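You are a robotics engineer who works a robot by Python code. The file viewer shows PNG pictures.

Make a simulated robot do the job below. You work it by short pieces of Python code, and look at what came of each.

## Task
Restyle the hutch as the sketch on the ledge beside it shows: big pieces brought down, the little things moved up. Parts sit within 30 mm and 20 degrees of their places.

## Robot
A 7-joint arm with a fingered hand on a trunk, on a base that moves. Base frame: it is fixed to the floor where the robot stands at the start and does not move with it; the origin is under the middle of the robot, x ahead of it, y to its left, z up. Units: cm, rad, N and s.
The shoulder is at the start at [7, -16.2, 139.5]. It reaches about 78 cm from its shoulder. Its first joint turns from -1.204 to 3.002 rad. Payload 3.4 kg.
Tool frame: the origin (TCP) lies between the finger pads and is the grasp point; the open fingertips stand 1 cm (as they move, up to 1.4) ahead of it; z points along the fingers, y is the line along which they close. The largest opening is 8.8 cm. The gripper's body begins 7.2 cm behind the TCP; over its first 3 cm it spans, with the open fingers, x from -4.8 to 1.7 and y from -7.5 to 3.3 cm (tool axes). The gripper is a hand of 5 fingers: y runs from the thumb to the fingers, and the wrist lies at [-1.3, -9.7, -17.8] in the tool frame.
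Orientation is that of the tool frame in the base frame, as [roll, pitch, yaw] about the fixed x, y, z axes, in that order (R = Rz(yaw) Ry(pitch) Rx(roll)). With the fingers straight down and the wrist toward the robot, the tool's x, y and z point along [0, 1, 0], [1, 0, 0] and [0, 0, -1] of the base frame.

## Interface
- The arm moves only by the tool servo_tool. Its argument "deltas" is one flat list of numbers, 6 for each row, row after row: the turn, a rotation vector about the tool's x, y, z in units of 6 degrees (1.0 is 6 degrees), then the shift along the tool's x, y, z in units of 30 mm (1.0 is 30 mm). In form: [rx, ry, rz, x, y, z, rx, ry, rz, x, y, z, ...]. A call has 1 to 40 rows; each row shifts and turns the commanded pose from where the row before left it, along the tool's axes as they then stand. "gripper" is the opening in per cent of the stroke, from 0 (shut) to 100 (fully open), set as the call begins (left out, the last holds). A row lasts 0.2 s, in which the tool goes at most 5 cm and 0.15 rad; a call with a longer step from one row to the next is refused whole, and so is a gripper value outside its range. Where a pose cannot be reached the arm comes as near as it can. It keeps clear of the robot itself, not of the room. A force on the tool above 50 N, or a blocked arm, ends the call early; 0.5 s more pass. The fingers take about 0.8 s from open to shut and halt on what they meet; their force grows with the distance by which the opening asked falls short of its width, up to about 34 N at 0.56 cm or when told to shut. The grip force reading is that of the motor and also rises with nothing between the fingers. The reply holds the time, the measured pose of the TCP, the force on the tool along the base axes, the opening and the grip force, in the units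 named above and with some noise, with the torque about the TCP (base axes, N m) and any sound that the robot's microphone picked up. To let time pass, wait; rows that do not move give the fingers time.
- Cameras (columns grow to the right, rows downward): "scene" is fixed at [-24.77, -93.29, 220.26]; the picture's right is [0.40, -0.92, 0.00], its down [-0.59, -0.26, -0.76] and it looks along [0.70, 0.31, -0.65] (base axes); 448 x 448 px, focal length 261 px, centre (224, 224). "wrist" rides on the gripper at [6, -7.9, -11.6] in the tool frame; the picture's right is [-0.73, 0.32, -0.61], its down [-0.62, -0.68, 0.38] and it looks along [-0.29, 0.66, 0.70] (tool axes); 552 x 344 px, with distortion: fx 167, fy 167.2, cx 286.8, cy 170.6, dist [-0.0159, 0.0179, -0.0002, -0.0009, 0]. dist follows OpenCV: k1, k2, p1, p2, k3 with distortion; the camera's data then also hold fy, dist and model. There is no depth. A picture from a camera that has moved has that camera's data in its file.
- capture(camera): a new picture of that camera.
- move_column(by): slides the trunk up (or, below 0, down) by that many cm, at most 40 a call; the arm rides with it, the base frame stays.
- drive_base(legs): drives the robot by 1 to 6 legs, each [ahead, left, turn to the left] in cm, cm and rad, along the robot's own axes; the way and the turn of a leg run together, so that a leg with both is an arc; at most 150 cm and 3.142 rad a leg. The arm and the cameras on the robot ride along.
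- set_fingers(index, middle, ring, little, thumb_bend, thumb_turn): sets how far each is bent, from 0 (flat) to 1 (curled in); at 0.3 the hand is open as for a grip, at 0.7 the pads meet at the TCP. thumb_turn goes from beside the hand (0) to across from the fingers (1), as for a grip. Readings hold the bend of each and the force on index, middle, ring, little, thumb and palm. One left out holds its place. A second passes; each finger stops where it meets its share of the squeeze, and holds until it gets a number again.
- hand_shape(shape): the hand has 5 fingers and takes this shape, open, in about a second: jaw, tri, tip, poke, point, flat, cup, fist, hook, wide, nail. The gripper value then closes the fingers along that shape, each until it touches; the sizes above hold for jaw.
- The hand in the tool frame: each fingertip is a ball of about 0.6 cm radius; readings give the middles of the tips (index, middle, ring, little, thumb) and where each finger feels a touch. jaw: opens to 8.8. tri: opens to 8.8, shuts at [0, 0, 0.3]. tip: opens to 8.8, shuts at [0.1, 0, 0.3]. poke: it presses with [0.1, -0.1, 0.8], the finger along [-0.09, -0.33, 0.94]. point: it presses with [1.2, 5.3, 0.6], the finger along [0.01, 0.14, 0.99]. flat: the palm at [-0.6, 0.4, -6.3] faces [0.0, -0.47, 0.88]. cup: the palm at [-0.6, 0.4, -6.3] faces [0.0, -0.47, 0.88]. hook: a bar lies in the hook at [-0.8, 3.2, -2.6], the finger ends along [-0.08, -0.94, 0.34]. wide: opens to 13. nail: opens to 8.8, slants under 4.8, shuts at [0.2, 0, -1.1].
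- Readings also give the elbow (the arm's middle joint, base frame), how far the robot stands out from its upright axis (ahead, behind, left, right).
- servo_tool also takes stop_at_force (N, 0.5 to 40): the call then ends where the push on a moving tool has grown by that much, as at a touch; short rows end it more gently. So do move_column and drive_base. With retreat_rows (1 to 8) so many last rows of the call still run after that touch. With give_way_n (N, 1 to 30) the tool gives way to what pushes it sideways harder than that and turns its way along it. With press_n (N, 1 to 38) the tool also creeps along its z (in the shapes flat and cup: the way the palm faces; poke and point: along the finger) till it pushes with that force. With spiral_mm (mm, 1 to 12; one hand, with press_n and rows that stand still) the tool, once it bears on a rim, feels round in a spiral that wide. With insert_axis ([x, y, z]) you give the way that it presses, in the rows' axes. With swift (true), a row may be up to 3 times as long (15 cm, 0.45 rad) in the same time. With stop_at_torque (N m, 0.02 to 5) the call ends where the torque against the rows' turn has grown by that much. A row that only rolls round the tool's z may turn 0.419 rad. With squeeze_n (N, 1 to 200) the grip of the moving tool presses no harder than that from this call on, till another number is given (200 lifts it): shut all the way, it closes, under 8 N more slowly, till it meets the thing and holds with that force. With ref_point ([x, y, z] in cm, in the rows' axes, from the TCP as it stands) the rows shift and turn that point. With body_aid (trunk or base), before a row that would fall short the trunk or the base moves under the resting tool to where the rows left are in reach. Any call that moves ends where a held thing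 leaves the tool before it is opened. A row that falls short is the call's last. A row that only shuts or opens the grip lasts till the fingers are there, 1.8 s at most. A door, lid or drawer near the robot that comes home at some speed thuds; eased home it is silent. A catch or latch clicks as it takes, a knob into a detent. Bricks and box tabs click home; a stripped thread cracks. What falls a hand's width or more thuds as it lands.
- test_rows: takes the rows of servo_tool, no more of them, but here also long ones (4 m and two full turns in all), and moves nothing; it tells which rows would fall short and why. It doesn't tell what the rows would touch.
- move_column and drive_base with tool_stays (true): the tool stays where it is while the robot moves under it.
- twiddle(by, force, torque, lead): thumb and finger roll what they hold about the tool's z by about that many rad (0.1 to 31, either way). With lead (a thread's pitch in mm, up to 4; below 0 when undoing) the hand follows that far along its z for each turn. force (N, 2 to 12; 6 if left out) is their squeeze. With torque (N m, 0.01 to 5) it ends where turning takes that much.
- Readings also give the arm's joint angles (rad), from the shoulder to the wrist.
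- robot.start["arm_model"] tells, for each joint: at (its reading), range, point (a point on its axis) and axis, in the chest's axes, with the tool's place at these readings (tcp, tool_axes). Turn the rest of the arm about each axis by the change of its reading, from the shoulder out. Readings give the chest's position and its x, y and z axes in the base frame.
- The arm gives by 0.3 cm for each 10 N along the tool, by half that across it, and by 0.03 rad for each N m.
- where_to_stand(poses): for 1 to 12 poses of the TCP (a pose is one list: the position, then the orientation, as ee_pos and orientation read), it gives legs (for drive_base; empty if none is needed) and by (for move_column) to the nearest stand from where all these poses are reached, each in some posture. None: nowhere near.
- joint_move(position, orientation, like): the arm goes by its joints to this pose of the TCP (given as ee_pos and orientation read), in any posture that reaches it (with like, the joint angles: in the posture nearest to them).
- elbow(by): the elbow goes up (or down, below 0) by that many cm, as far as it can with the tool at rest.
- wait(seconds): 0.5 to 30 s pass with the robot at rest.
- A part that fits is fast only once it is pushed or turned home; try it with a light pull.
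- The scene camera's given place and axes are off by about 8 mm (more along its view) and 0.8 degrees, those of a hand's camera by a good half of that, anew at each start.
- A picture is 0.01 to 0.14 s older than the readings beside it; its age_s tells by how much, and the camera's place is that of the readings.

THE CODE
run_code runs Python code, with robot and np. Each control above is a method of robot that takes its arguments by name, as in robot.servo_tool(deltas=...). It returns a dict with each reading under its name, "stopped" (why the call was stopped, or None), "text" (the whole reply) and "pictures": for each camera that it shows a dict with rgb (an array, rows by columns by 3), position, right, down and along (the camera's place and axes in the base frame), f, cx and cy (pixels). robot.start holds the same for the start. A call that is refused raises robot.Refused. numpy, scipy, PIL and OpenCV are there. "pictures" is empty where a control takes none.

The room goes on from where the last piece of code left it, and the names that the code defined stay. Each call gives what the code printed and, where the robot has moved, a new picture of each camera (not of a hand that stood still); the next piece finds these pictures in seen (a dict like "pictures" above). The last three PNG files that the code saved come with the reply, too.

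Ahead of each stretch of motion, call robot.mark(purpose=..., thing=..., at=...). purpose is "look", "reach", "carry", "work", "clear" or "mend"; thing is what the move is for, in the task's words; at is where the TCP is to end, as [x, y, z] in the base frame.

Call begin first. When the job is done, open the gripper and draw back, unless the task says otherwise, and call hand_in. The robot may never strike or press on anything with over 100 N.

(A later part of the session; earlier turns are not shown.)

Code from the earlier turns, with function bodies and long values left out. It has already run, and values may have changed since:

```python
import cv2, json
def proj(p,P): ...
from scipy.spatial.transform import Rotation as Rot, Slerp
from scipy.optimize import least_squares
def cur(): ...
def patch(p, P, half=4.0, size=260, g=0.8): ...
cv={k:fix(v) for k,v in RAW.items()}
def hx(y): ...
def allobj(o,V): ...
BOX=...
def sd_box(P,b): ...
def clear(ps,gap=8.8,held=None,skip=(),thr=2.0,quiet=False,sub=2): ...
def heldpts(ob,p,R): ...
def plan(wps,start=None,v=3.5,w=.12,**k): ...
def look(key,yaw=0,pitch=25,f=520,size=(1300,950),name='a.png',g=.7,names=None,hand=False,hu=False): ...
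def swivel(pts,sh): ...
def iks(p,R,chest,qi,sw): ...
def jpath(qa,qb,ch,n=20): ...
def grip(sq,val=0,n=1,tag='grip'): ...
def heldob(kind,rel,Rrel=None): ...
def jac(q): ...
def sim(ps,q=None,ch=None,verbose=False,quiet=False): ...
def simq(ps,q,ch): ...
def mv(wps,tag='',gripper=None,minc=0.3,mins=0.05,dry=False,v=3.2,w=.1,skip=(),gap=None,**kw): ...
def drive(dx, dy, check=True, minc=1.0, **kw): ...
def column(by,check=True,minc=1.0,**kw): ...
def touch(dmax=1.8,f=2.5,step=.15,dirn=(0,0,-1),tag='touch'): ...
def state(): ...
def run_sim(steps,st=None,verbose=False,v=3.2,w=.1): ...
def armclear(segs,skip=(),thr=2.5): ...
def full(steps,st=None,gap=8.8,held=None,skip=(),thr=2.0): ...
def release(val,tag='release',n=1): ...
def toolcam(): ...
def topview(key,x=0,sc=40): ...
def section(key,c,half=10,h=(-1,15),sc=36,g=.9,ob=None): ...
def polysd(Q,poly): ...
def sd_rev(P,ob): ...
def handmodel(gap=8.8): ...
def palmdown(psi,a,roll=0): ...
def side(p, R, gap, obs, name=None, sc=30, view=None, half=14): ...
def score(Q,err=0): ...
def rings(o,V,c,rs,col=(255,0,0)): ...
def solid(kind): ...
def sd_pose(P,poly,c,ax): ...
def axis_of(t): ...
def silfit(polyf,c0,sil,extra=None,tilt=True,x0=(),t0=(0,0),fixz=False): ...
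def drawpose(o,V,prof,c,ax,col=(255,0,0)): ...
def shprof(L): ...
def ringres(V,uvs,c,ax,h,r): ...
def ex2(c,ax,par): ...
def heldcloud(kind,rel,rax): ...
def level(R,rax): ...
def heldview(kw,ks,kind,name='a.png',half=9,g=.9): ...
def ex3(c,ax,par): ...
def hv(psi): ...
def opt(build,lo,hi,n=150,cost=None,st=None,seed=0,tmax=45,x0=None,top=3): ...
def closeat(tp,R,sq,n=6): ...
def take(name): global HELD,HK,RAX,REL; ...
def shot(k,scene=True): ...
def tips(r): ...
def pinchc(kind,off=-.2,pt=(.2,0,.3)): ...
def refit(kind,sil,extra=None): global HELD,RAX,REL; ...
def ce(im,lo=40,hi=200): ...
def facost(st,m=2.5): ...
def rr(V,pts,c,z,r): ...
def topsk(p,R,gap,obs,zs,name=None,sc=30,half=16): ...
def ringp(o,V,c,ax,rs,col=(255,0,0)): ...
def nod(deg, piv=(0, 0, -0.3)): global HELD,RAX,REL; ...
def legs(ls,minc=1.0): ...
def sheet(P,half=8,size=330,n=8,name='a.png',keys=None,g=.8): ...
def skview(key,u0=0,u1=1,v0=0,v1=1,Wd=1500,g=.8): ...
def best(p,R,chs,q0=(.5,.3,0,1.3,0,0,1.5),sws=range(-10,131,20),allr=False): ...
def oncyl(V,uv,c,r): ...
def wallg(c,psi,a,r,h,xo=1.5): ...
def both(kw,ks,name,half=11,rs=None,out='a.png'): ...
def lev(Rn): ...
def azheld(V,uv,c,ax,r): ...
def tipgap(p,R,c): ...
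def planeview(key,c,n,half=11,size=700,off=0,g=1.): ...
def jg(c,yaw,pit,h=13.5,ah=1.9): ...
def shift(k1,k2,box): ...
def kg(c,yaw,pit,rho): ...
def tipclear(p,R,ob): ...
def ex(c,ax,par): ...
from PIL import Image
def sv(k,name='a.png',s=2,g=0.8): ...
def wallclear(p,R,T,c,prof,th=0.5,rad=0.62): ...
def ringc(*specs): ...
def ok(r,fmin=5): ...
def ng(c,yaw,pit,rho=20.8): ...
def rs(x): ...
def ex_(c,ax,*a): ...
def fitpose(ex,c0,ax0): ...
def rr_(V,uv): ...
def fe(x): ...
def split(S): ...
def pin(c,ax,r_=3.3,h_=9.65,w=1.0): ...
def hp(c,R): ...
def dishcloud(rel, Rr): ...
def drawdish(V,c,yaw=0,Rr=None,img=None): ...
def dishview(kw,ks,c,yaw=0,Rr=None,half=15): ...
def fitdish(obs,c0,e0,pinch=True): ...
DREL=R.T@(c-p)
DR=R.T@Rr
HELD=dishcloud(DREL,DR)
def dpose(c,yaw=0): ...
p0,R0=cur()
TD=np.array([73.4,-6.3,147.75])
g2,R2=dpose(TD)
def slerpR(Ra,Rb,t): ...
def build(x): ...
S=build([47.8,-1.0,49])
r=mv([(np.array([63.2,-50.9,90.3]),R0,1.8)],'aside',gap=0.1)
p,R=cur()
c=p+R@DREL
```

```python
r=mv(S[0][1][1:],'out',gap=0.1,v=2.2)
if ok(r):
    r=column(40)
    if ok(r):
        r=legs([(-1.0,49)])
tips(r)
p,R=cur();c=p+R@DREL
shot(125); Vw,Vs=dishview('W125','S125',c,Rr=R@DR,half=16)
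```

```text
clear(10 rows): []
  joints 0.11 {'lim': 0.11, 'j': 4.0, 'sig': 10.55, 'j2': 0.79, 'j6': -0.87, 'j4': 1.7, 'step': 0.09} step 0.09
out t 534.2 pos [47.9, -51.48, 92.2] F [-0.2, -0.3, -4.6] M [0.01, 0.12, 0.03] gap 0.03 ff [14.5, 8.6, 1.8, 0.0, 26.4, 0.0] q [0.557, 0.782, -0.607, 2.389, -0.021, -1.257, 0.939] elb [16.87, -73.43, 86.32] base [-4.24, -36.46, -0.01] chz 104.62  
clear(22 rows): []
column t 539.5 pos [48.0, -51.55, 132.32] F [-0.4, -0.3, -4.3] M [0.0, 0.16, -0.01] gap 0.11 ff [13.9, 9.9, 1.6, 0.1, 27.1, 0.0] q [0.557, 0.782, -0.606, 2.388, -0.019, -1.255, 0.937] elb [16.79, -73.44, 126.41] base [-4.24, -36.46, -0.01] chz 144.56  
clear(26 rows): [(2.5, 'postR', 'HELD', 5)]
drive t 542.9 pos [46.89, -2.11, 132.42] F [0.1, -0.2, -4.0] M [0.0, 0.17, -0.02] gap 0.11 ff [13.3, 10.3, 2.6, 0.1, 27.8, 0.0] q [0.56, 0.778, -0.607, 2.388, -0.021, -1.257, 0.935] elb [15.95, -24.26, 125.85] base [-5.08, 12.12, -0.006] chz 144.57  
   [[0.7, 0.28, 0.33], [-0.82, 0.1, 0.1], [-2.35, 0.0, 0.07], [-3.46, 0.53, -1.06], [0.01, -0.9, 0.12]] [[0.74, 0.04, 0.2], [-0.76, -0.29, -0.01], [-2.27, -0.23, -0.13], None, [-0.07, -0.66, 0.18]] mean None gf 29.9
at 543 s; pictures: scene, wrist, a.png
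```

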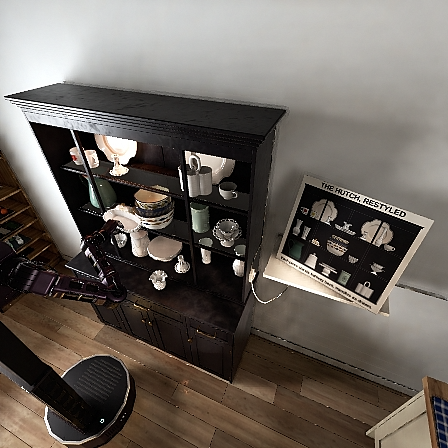

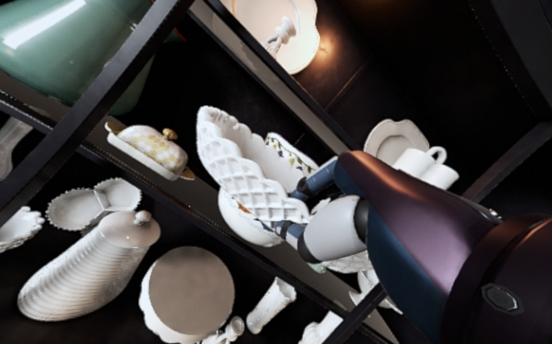

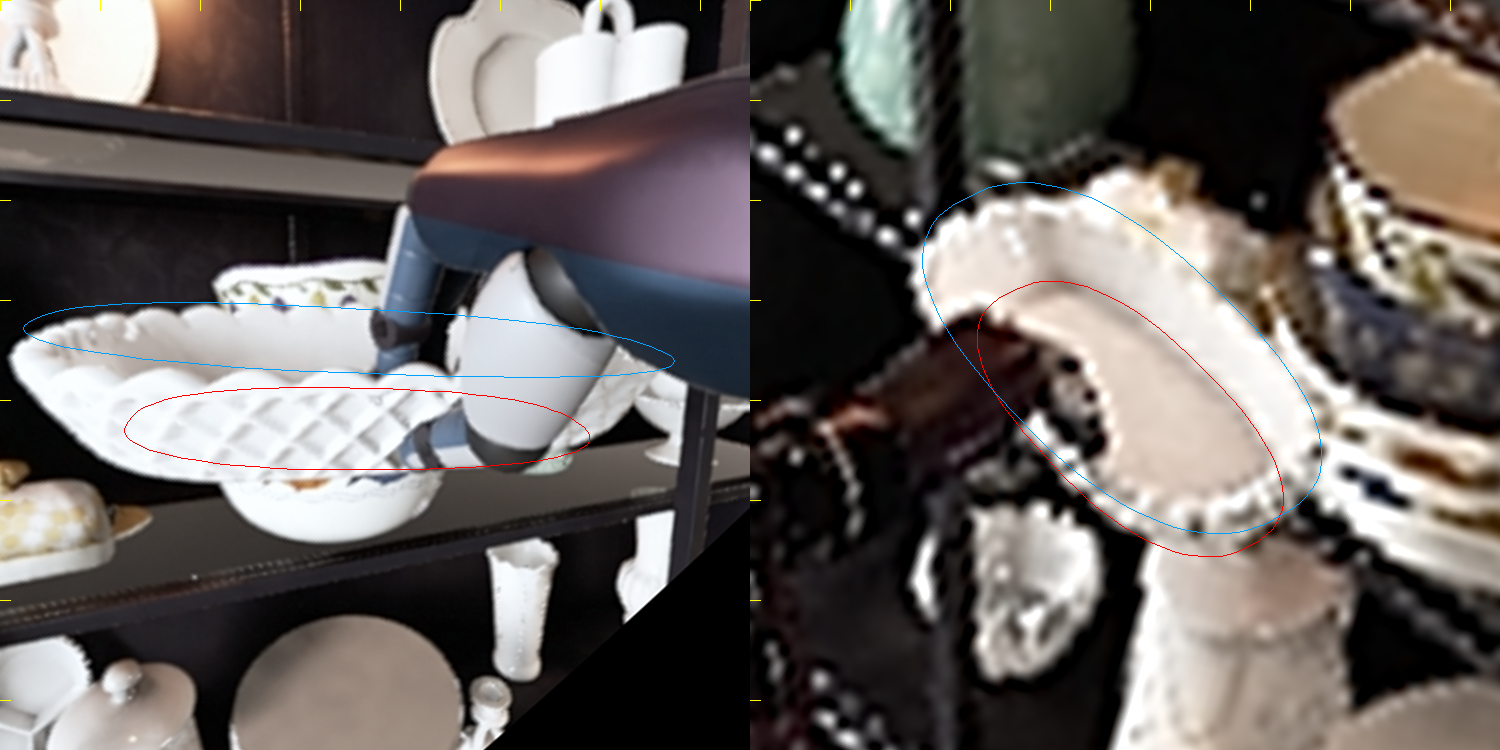

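```python
obs=[(Vw,[(10,360),(45,328),(110,312),(200,307),(330,311),(60,380),(150,380),(245,381),(335,378),(425,370)],1,1.0),
     (Vw,[(115,465),(170,481),(260,481),(380,470),(560,445)],0,0.6),
     (Vs,[(168,290),(205,218),(290,200),(400,232),(480,300),(550,390),(572,460),(530,520),(450,540),(370,510),(285,435)],1,0.5)]
c,Rr=fitdish(obs,c,[0,-10,-5])
p,R=cur(); DREL=R.T@(c-p); DR=R.T@Rr; HELD=dishcloud(DREL,DR)
Vw,Vs=dishview('W125','S125',c,Rr=Rr,half=16)
g2,R2=dpose(TD);print(g2,R2)
Rk=Rot.from_euler('z',4,degrees=True).as_matrix()@R
W=[(np.array([52,g2[1]-0.3,150.5]),Rk),(np.array([58,g2[1]-0.2,152.2]),slerpR(Rk,R2,0.3)),(g2+[0,0,1.5],R2)]
full([('arm',W)],gap=0.1,held=HELD,thr=2.5)
```

```text
[ 51.54  -2.44 131.2    0.8  -10.79  -5.63] 0.16
[ 69.05  -6.4  149.83] [[-0.15  0.83  0.54]
 [ 0.99  0.12  0.09]
 [ 0.01  0.55 -0.84]]
 arm {'lim': 0.1, 'j': 6.0, 'sig': 7.42, 'j2': 0.83, 'j6': -1.04, 'j4': 1.0, 'step': 0.21} err 0 step 0.21 end [ 1.53  0.42 -0.65  1.    0.76 -1.04  0.16] sw 41
score 0.1 {'lim': 0.1, 'j': 6.0, 'sig': 7.42, 'j2': 0.83, 'j6': -1.04, 'j4': 1.0, 'step': 0.21}
clear(14 rows): [(1.3, 'top', 'HELD', 13), (2.2, 'top', 'thumb', 13)]
forearm: []
at 543 s; pictures: a.png
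```

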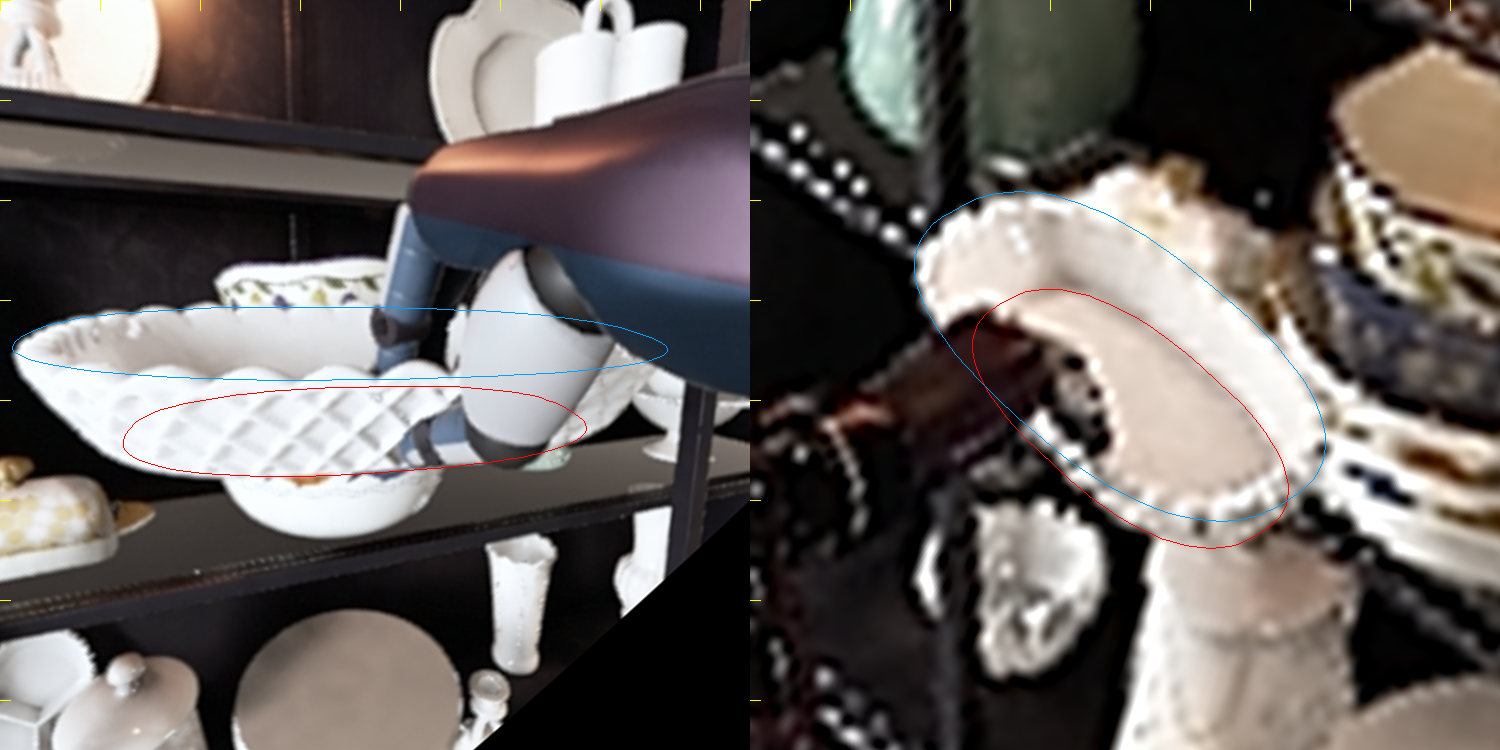

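```python
robot.mark(purpose='carry',thing='oval dish',at=[float(v) for v in g2])
r=mv(W,'over top',gap=0.1,v=2.5,w=0.08);tips(r)
p,R=cur();c=p+R@DREL;print(c)
shot(126); Vw,Vs=dishview('W126','S126',c,Rr=R@DR,half=16)
```

```text
clear(17 rows): [(1.3, 'top', 'HELD', 16)]
  joints 0.1 {'lim': 0.1, 'j': 6.0, 'sig': 7.41, 'j2': 0.83, 'j6': -1.04, 'j4': 0.99, 'step': 0.18} step 0.18
over top t 547.0 pos [68.89, -6.66, 151.05] F [0.2, 0.5, -3.4] M [0.01, 0.18, 0.01] gap 0.15 ff [14.3, 9.8, 2.4, 0.0, 27.4, 0.1] q [1.55, 0.457, -0.737, 1.018, 0.812, -1.025, 0.201] elb [30.22, -15.93, 145.9] base [-5.09, 12.12, -0.006] chz 144.42  
  off by [-0.16 -0.26 -0.28] 0.2
   [[0.56, 0.3, 0.29], [-0.82, 0.1, 0.1], [-2.31, -0.13, -0.07], [-3.46, 0.53, -1.06], [0.17, -0.9, 0.03]] [[0.59, 0.12, 0.14], [-0.83, -0.17, -0.06], [-2.22, -0.49, -0.09], None, [-0.06, -0.6, 0.24]] mean None gf 30.0
[ 73.24  -6.56 148.97]
at 547 s; pictures: scene, wrist, a.png
```

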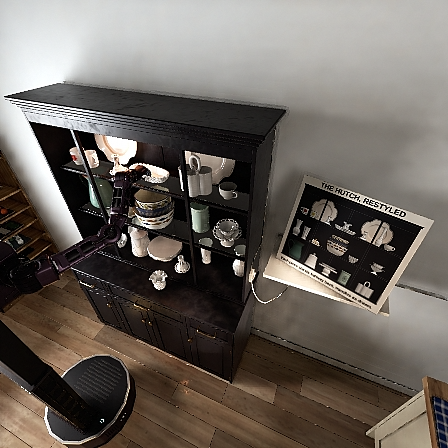

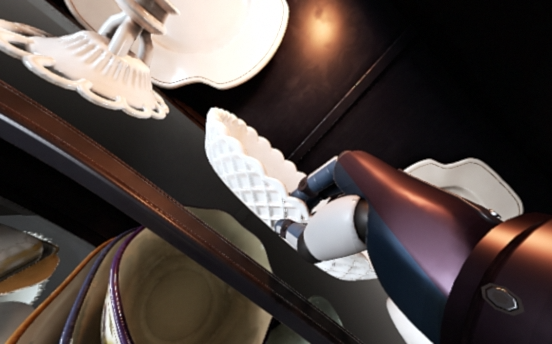

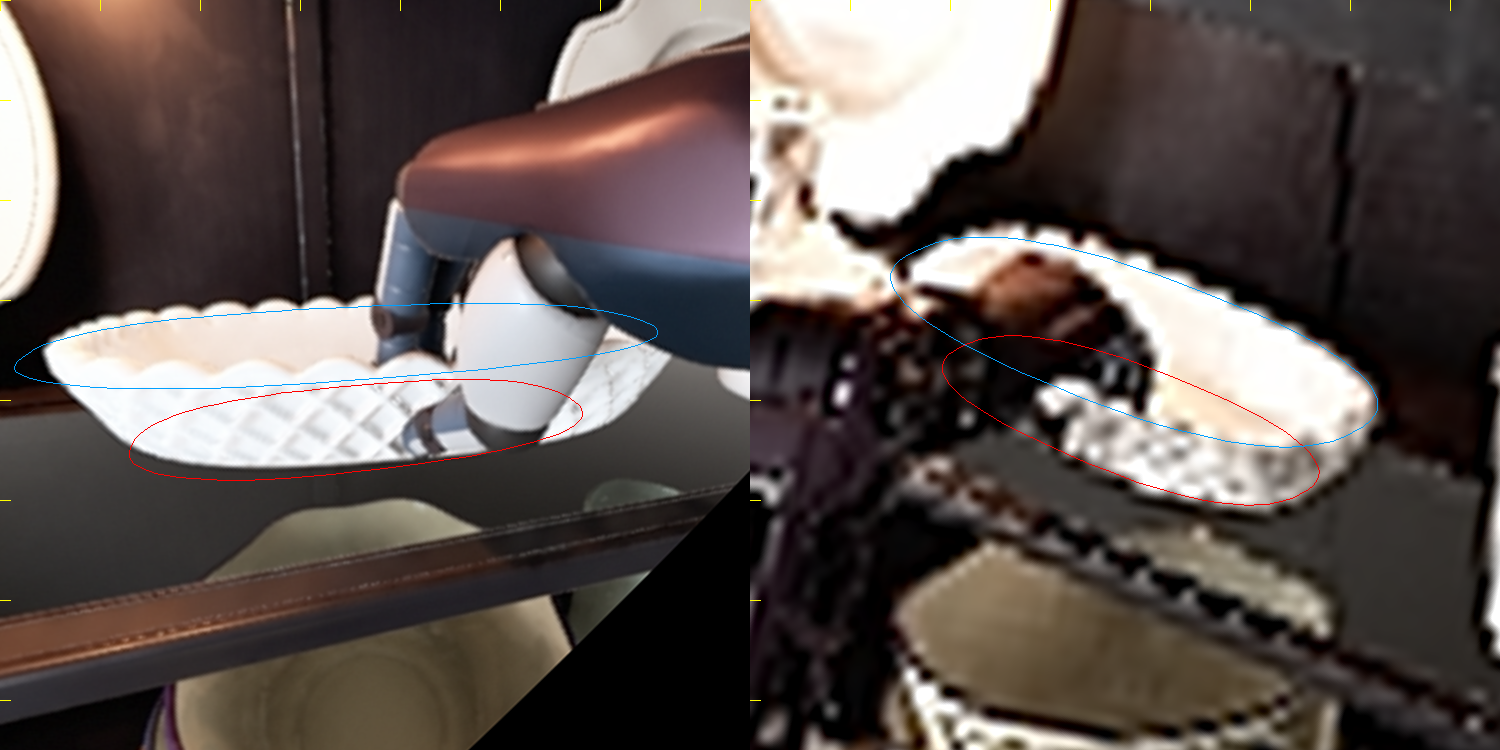

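```python
obs=[(Vw,[(44,348),(85,322),(150,311),(235,305),(330,302),(100,369),(170,374),(255,372),(340,367),(422,360),(668,350)],1,1.0),
     (Vw,[(140,453),(200,465),(290,467),(380,463),(570,435)],0,0.6),
     (Vs,[(160,272),(215,238),(290,232),(420,265),(540,325),(622,390),(625,420)],1,0.5),(Vs,[(420,495),(500,514)],0,0.4)]
c,Rr=fitdish(obs,c,[2,0,-5])
p,R=cur(); DREL=R.T@(c-p); DR=R.T@Rr; HELD=dishcloud(DREL,DR)
g2,R2=dpose(TD+[0.1,0,0]);print(g2,R2)
r=mv([(g2+[0,0,0.6],R2,0.6)],'square',gap=0.1,w=0.04)
r=touch(dmax=1.5,f=4,step=0.15)
p,R=cur();c=p+R@DREL;print(c)
shot(127); Vw,Vs=dishview('W127','S127',c,Rr=R@DR,half=16)
```

```text
[ 73.21  -7.07 149.21   0.87  -0.22  -4.47] 0.1
[ 69.17  -6.2  149.6 ] [[-0.23  0.82  0.53]
 [ 0.97  0.19  0.12]
 [ 0.    0.54 -0.84]]
clear(4 rows): [(0.4, 'top', 'HELD', 3), (1.1, 'top', 'thumb', 3)]
  joints 0.28 {'lim': 0.39, 'j': 6.0, 'sig': 6.96, 'j2': 0.46, 'j6': -0.99, 'j4': 0.97, 'step': 0.05} step 0.05
square t 548.3 pos [69.14, -5.97, 150.26] F [-0.6, 0.6, -3.8] M [-0.01, 0.15, -0.02] gap 0.15 ff [14.4, 9.4, 3.0, 0.1, 27.7, 0.0] q [1.545, 0.445, -0.724, 0.97, 0.897, -0.997, 0.075] elb [30.22, -15.53, 145.61] base [-5.08, 12.12, -0.006] chz 144.42  
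touch t 550.2 pos [69.27, -6.18, 149.61] F [0.0, 0.7, -1.3] M [0.06, 0.14, 0.0] gap 0.14 ff [14.4, 10.2, 2.1, 0.1, 27.4, 0.0] q [1.529, 0.449, -0.721, 0.976, 0.895, -0.986, 0.075] elb [30.47, -15.66, 145.14] base [-5.08, 12.12, -0.006] chz 144.42 STOP stopped in row 7: the force on the tool changed by as much as was asked; the commanded pose now lies on the row's line, as far along as the tool got
[ 73.6   -6.27 147.76]
at 550 s; pictures: scene, wrist, a.png
```

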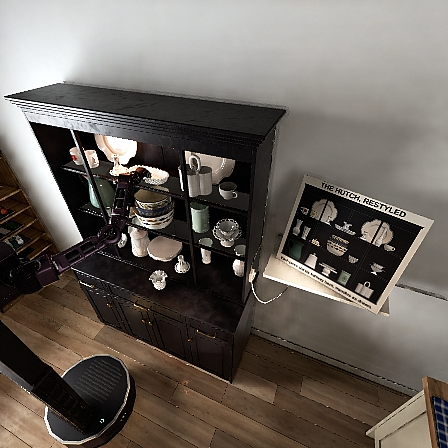

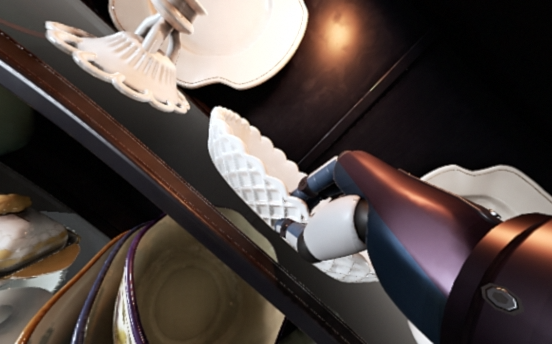

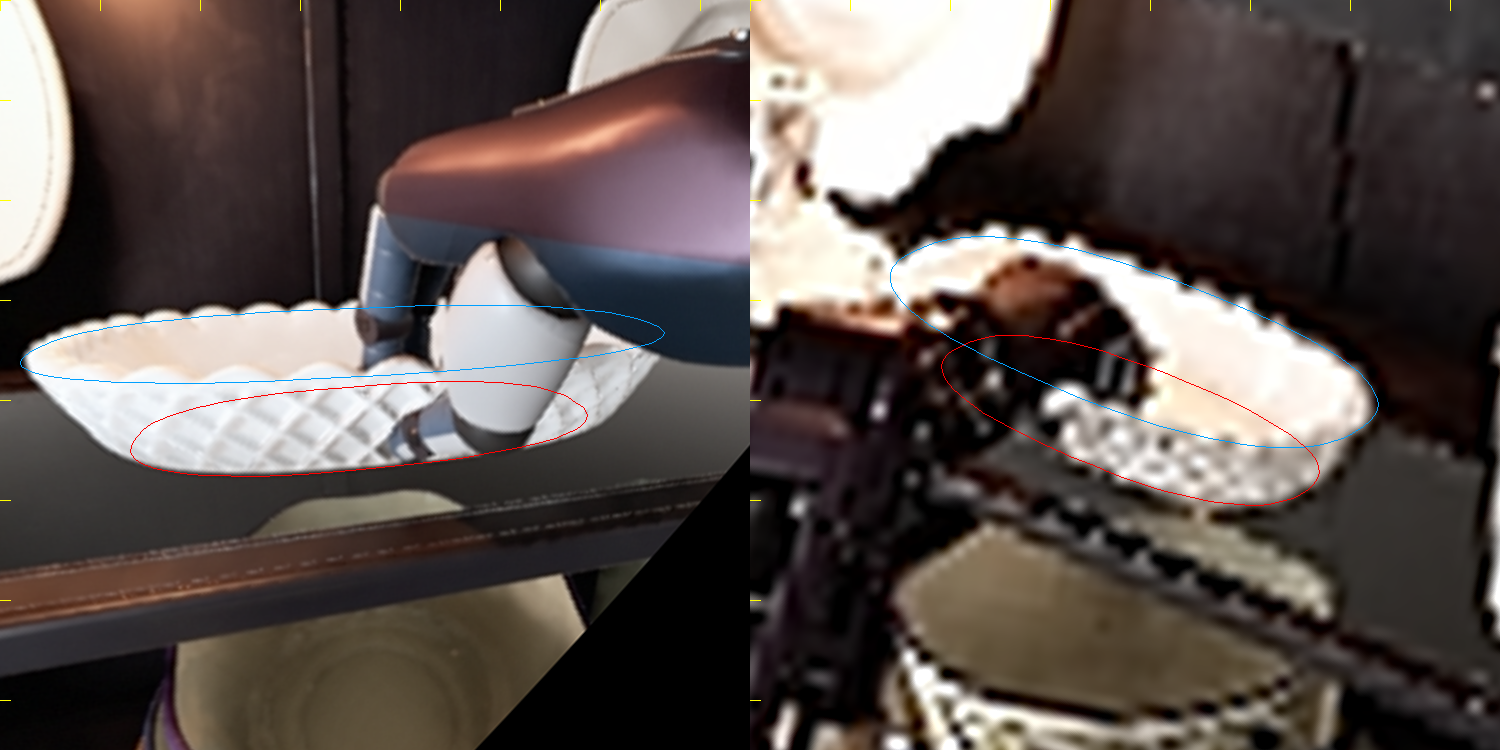

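```python
p,R=cur()
robot.mark(purpose='clear',thing='oval dish',at=[float(v) for v in p+[-4,0,5]])
r=mv([(p+[0,0,-0.05],R,0.2)],'ease',gripper=9,minc=-2,gap=0.8);tips(r)
HELD=None
r=mv([(p+[-0.1,0,0.5],R,0.15)],'open',gripper=28,minc=-2,gap=2);tips(r)
if max(r['finger forces'])<1.5:
    r=mv([(p+[-1.0,-0.1,3.4],R,1.2),(p+[-3,-0.3,5],R,1.5)],'up',gap=2.4);tips(r)
BOX['dish']=(68.2,79,-18.8,6.2,147.9,151.9)
DT=np.array([73.6,-6.3,147.75])
shot(128); Vw,Vs=dishview('W128','S128',DT,0,half=16)
```

```text
clear(3 rows): [(-0.2, 'top', 'HELD', 0), (0.3, 'top', 'thumb', 2)]
  joints 0.32 {'lim': 0.43, 'j': 6.0, 'sig': 6.85, 'j2': 0.45, 'j6': -0.98, 'j4': 0.96, 'step': 0.01} step 0.01
ease t 551.4 pos [69.39, -6.12, 149.5] F [-0.3, -0.4, -0.3] M [0.0, 0.03, 0.03] gap 1.01 ff [0.0, 0.0, 0.1, 0.0, 0.1, 0.0] q [1.529, 0.449, -0.719, 0.97, 0.897, -0.984, 0.072] elb [30.47, -15.66, 145.14] base [-5.08, 12.12, -0.006] chz 144.43  
   [[0.58, 0.8, 0.4], [-0.73, 0.49, 0.07], [-2.29, 0.21, -0.13], [-3.49, 0.81, -1.06], [0.13, -1.21, 0.09]] None mean None gf 0.0
clear(7 rows): [(-0.0, 'top', 'thumb', 0)]
  joints 0.32 {'lim': 0.43, 'j': 6.0, 'sig': 6.79, 'j2': 0.45, 'j6': -0.97, 'j4': 0.95, 'step': 0.01} step 0.01
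open t 553.5 pos [69.03, -5.96, 150.34] F [0.7, -0.2, -0.1] M [0.0, 0.03, 0.02] gap 2.22 ff [0.0, 0.0, 0.1, 0.0, 0.0, 0.1] q [1.543, 0.445, -0.719, 0.967, 0.899, -0.997, 0.072] elb [30.21, -15.58, 145.9] base [-5.08, 12.12, -0.006] chz 144.43  
   [[0.52, 1.88, 0.41], [-0.9, 1.83, 0.42], [-2.31, 1.82, 0.01], [-3.56, 2.06, -1.02], [0.06, -1.88, 0.35]] None mean None gf 0.1
clear(6 rows): [(1.0, 'top', 'thumb', 0)]
  joints 0.28 {'lim': 0.3, 'j': 6.0, 'sig': 6.91, 'j2': 0.49, 'j6': -1.0, 'j4': 0.96, 'step': 0.05} step 0.05
up t 555.1 pos [66.13, -6.65, 154.69] F [-0.6, -0.1, -0.5] M [0.02, -0.01, 0.0] gap 2.22 ff [0.1, 0.0, 0.1, 0.1, 0.0, 0.0] q [1.602, 0.485, -0.7, 1.061, 0.906, -1.121, 0.117] elb [29.56, -16.73, 147.62] base [-5.09, 12.12, -0.006] chz 144.43  
   [[0.52, 1.88, 0.41], [-0.9, 1.83, 0.42], [-2.31, 1.82, 0.01], [-3.56, 2.06, -1.02], [0.06, -1.88, 0.35]] None mean None gf 0.0
at 555 s; pictures: scene, wrist, a.png
```

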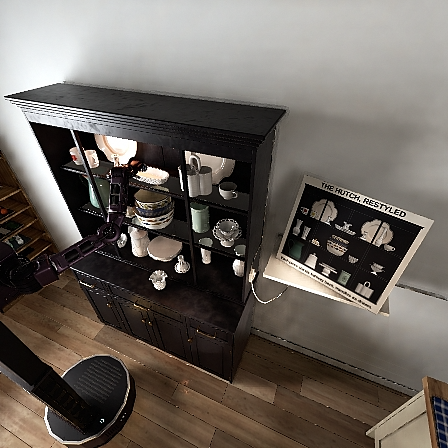

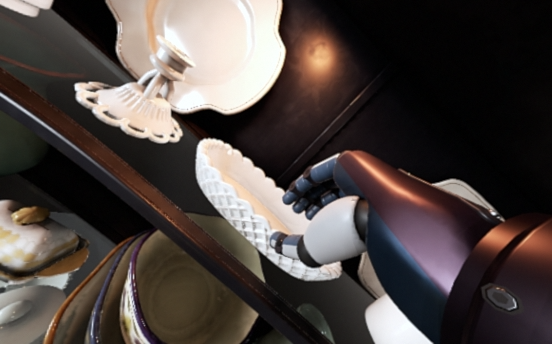

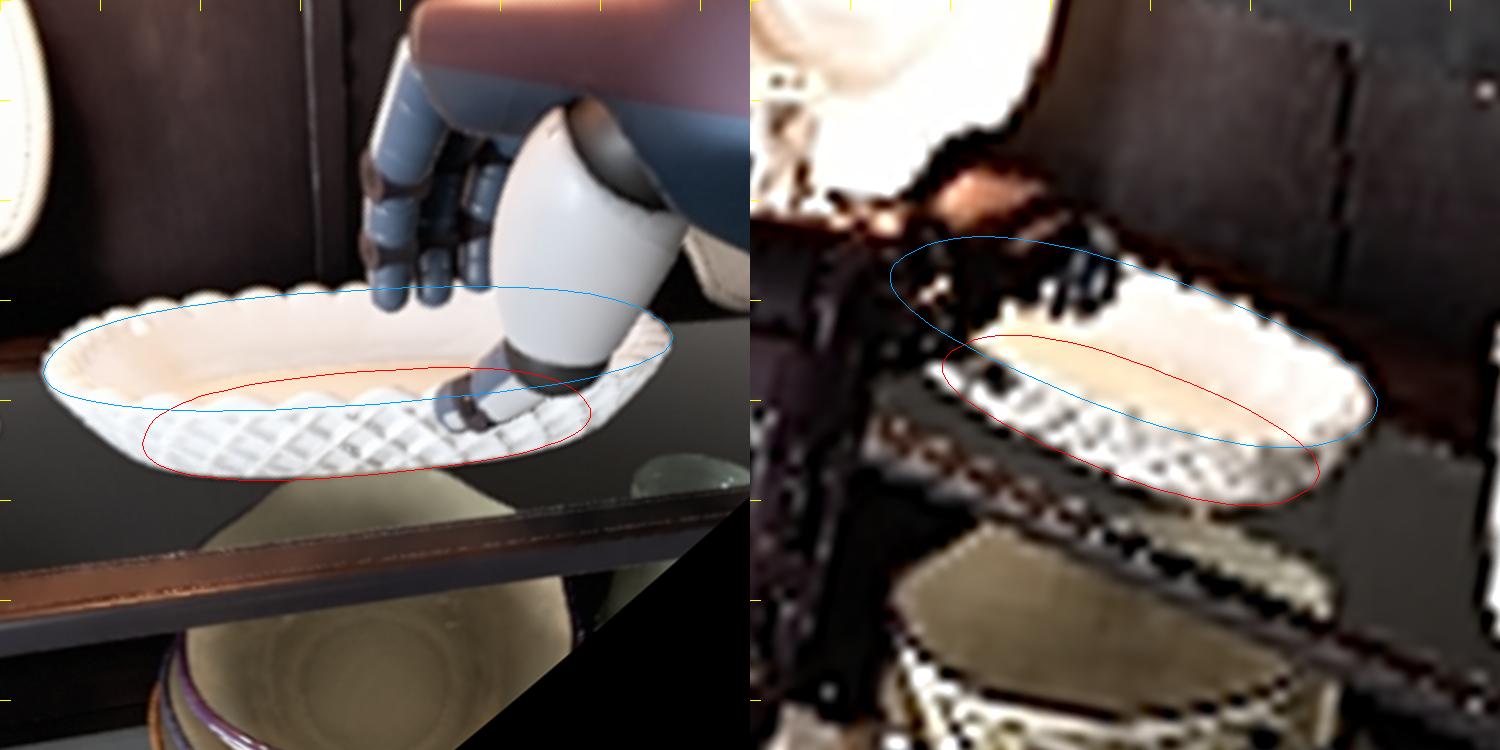

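```python
sheet(np.array([73,-35.5,159.]),half=12,size=370,n=16,name='a.png');
```

```text
['W77', 'W79', 'W78', 'W80', 'W81', 'W82', 'W76', 'W85', 'W84', 'W83', 'W126', 'W86', 'W88', 'W87', 'W89', 'W128', 'W75', 'W99', 'W90', 'W98', 'W100', 'W97', 'W46', 'W69', 'W31', 'W2', 'W125', 'W47', 'W0', 'W49', 'W118', 'W23', 'W20', 'W119', 'W120', 'W21', 'W22', 'W26', 'W25', 'S', 'S100', 'S101', 'S102', 'S103', 'S104', 'S105', 'S106', 'S107', 'S108', 'S109', 'S110', 'S111', 'S112', 'S113', 'S114', 'S115', 'S116', 'S117', 'S118', 'S119', 'S12', 'S120', 'S121', 'S122', 'S123', 'S124', 'S125', 'S126', 'S127', 'S128', 'S16', 'S17', 'S18', 'S19', 'S23', 'S24', 'S25', 'S27', 'S30', 'S31', 'S32', 'S33', 'S34', 'S35', 'S36', 'S37', 'S38', 'S40', 'S41', 'S42', 'S43', 'S45', 'S46', 'S47', 'S48', 'S49', 'S5', 'S50', 'S51', 'S52', 'S53', 'S54', 'S55', 'S56', 'S57', 'S58', 'S59', 'S60', 'S62', 'S63', 'S64', 'S66', 'S68', 'S69', 'S70', 'S71', 'S72', 'S74', 'S75', 'S76', 'S78', 'S79', 'S80', 'S81', 'S82', 'S83', 'S84', 'S85', 'S86', 'S88', 'S89', 'S90', 'S91', 'S92', 'S93', 'S94', 'S95', 'S96', 'S97', 'S98', 'S99', 'W48', 'W68', 'W1']
at 555 s; pictures: a.png
```

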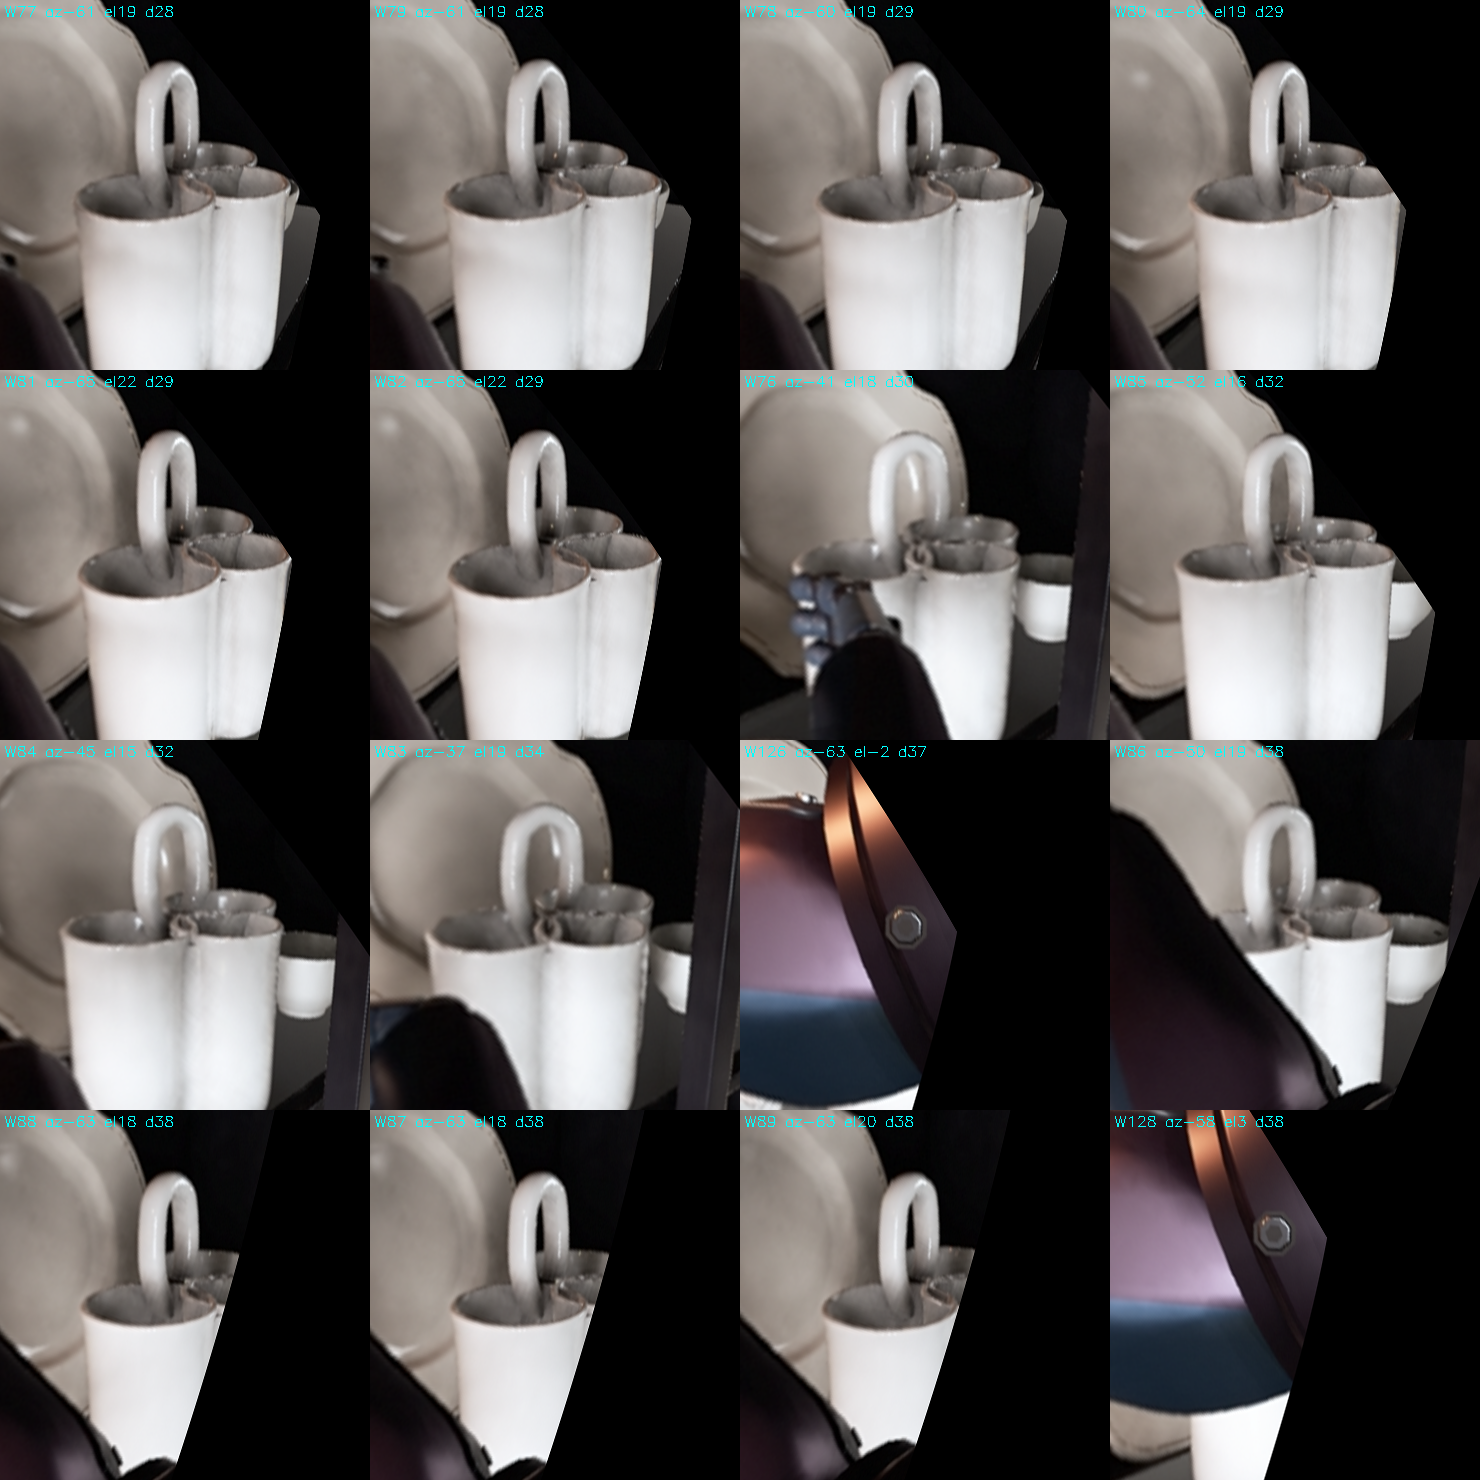

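```python
P=np.array([73,-35.5,162.])
VV={};ims=[]
for k in ['W77','W83','W76','W46','W69','W31','W2','W125']:
    V=patch(cv[k],P,half=9,size=370); VV[k]=V
    a=np.ascontiguousarray(V['rgb']).astype(np.uint8).copy()
    for t in range(0,370,50):
        cv2.line(a,(t,0),(t,8),(255,255,0),1);cv2.line(a,(0,t),(8,t),(255,255,0),1)
    d=P-np.array(V['position'])
    cv2.putText(a,k+' az%d'%np.degrees(np.arctan2(d[1],d[0])),(20,30),0,0.6,(0,255,255),1)
    ims.append(a)
Image.fromarray(np.vstack([np.hstack(ims[:4]),np.hstack(ims[4:])])).save('a.png')
```

```text
at 555 s; pictures: a.png
```

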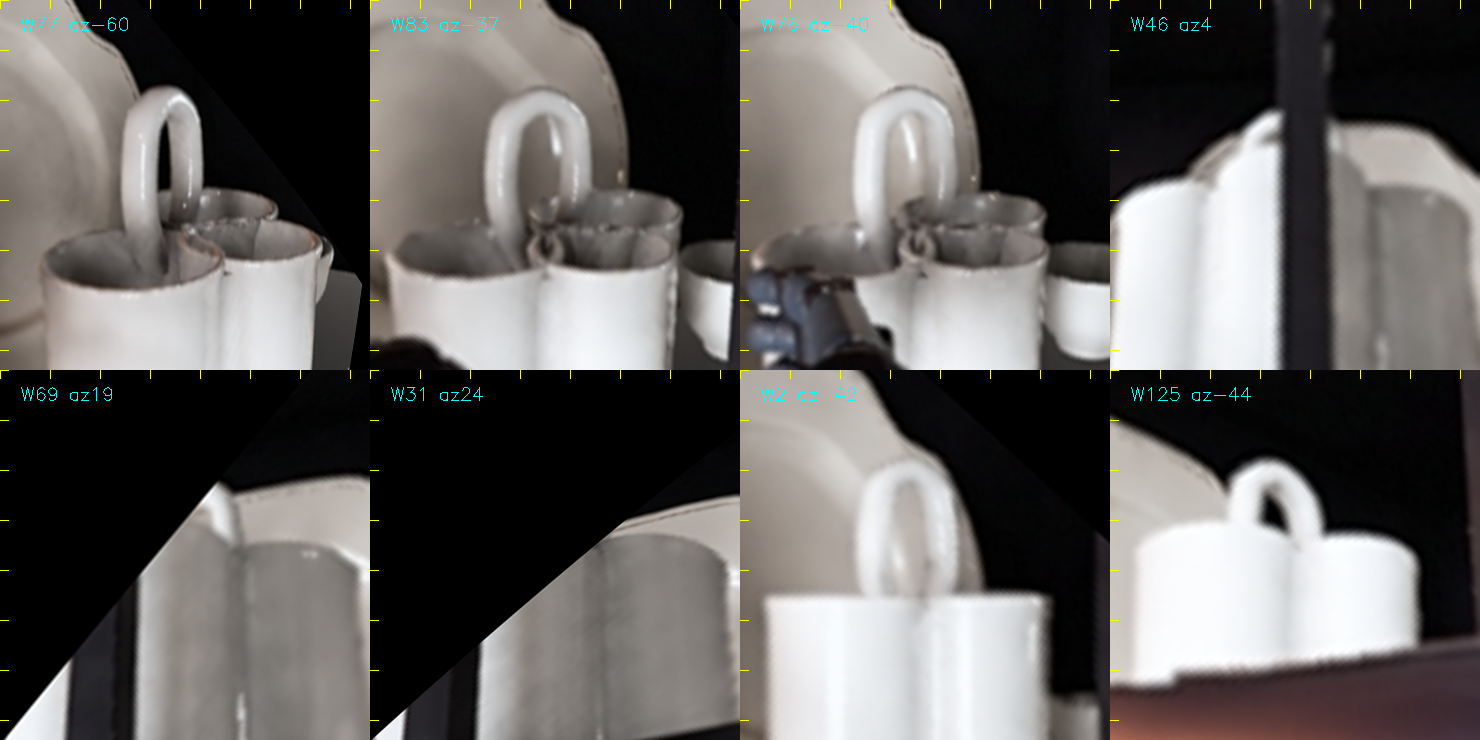

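```python
VS_=patch(cv['S128'],P,half=9,size=370)
def caddy_pts(x,kind):
    cx,cy,yw,w,hz,ht,sy,sx,fx,rt,rf=x[:11]
    Rz=Rot.from_euler('z',yw,degrees=True).as_matrix(); c=np.array([cx,cy,ZC])
    t=np.linspace(0,2*np.pi,300)
    if kind=='loop':
        s=np.linspace(0,np.pi,120); zz=np.linspace(ht-1,hz-w*1.1,80)
        L=np.vstack([np.c_[0*zz,w+0*zz,zz],np.c_[0*s,w*np.cos(s),hz-w*1.1+w*1.1*np.sin(s)],np.c_[0*zz,-w+0*zz,zz[::-1]]])
    elif kind=='t1': L=np.c_[sx+rt*np.cos(t),sy+rt*np.sin(t),ht+0*t]
    elif kind=='t3': L=np.c_[sx+rt*np.cos(t),-sy+rt*np.sin(t),ht+0*t]
    else: L=np.c_[fx+rf*np.cos(t),rf*np.sin(t),ht+0*t]
    return c+L@Rz.T
ZC=147.75
cobs=[(VV['W77'],'loop',[(140,200),(139,150),(146,112),(168,98),(185,120),(187,160),(186,195)]),
      (VV['W83'],'loop',[(131,210),(130,165),(140,118),(168,100),(198,118),(206,160),(205,190)]),
      (VV['W76'],'loop',[(131,205),(130,160),(140,116),(167,100),(194,118),(201,160)]),
      (VV['W2'],'loop',[(133,200),(131,160),(142,115),(168,102),(195,120),(202,165)]),
      (VV['W125'],'loop',[(133,140),(142,112),(162,102),(188,122),(201,155)]),
      (VV['W46'],'loop',[(145,138),(165,120)]),(VV['W69'],'loop',[(122,145),(130,170)]),
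      (VV['W77'],'t1',[(42,262),(70,284),(130,291),(190,282),(222,258),(75,234),(115,228)]),
      (VV['W77'],'t2',[(235,262),(285,260),(320,243),(290,224),(230,220)]),
      (VV['W77'],'t3',[(278,207),(250,194),(210,190)]),
      (VV['W83'],'t1',[(16,255),(45,275),(110,280),(165,270),(50,229),(105,222)]),
      (VV['W83'],'t2',[(200,268),(260,268),(302,250),(260,229)]),
      (VV['W83'],'t3',[(313,211),(280,195),(230,190),(165,205)]),
      (VV['W46'],'t1',[(25,192),(70,181)]),(VV['W46'],'t3',[(300,185),(350,200)]),(VV['W46'],'t2',[(125,157),(160,143),(240,158)]),
      (VV['W69'],'t3',[(160,171),(200,173),(245,190)]),(VV['W125'],'t1',[(28,175),(70,156),(120,153),(165,160)]),(VV['W125'],'t2',[(230,163),(280,170),(305,188)])]
def fitc(cobs,x0,free=None):
    rays=[(np.array(V['position']),rr_(V,uv),k) for V,k,uvs in cobs for uv in uvs]
    x0=np.array(x0,float); free=list(range(len(x0))) if free is None else free
    def f(z):
        x=x0.copy();x[free]=z
        Pk={k:caddy_pts(x,k) for k in ('loop','t1','t2','t3')}
        return [np.linalg.norm(np.cross(Pk[k]-o,d),axis=1).min() for o,d,k in rays]
    s=least_squares(f,x0[free],jac='3-point',diff_step=None,loss='soft_l1',f_scale=0.2,x_scale=np.array([1,1,8,1,1,1,1,1,1,1,1])[free]);x=x0.copy();x[free]=s.x
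    print(x,np.sqrt(np.mean(s.fun**2)).round(2));return x
CX=fitc(cobs,[73.6,-35.3,4,2.4,19,12.5,4.7,0.3,-2.7,3.4,3.2])
def drawc(V,x):
    a=np.ascontiguousarray(V['rgb']).astype(np.uint8).copy()
    for k,col in [('loop',(255,0,0)),('t1',(0,160,255)),('t2',(0,255,0)),('t3',(0,160,255))]:
        uv=np.array([proj(V,q)[:2] for q in caddy_pts(x,k)[::4]]);cv2.polylines(a,[np.round(uv).astype(np.int32)],k!='loop',col,1)
    for t_ in range(0,a.shape[0],100):
        cv2.line(a,(t_,0),(t_,10),(255,255,0),1);cv2.line(a,(0,t_),(10,t_),(255,255,0),1)
    return a
ims=[drawc(V,CX) for V in [VV[k] for k in ['W77','W83','W76','W46','W69','W2','W125']]+[VS_]]
Image.fromarray(np.vstack([np.hstack(ims[:4]),np.hstack(ims[4:])])).save('a.png')
```

```text
[ 73.56 -34.87   3.2    2.39  18.46  12.27   4.2   -0.6   -4.27   3.92   3.2 ] 0.25
at 555 s; pictures: a.png
```

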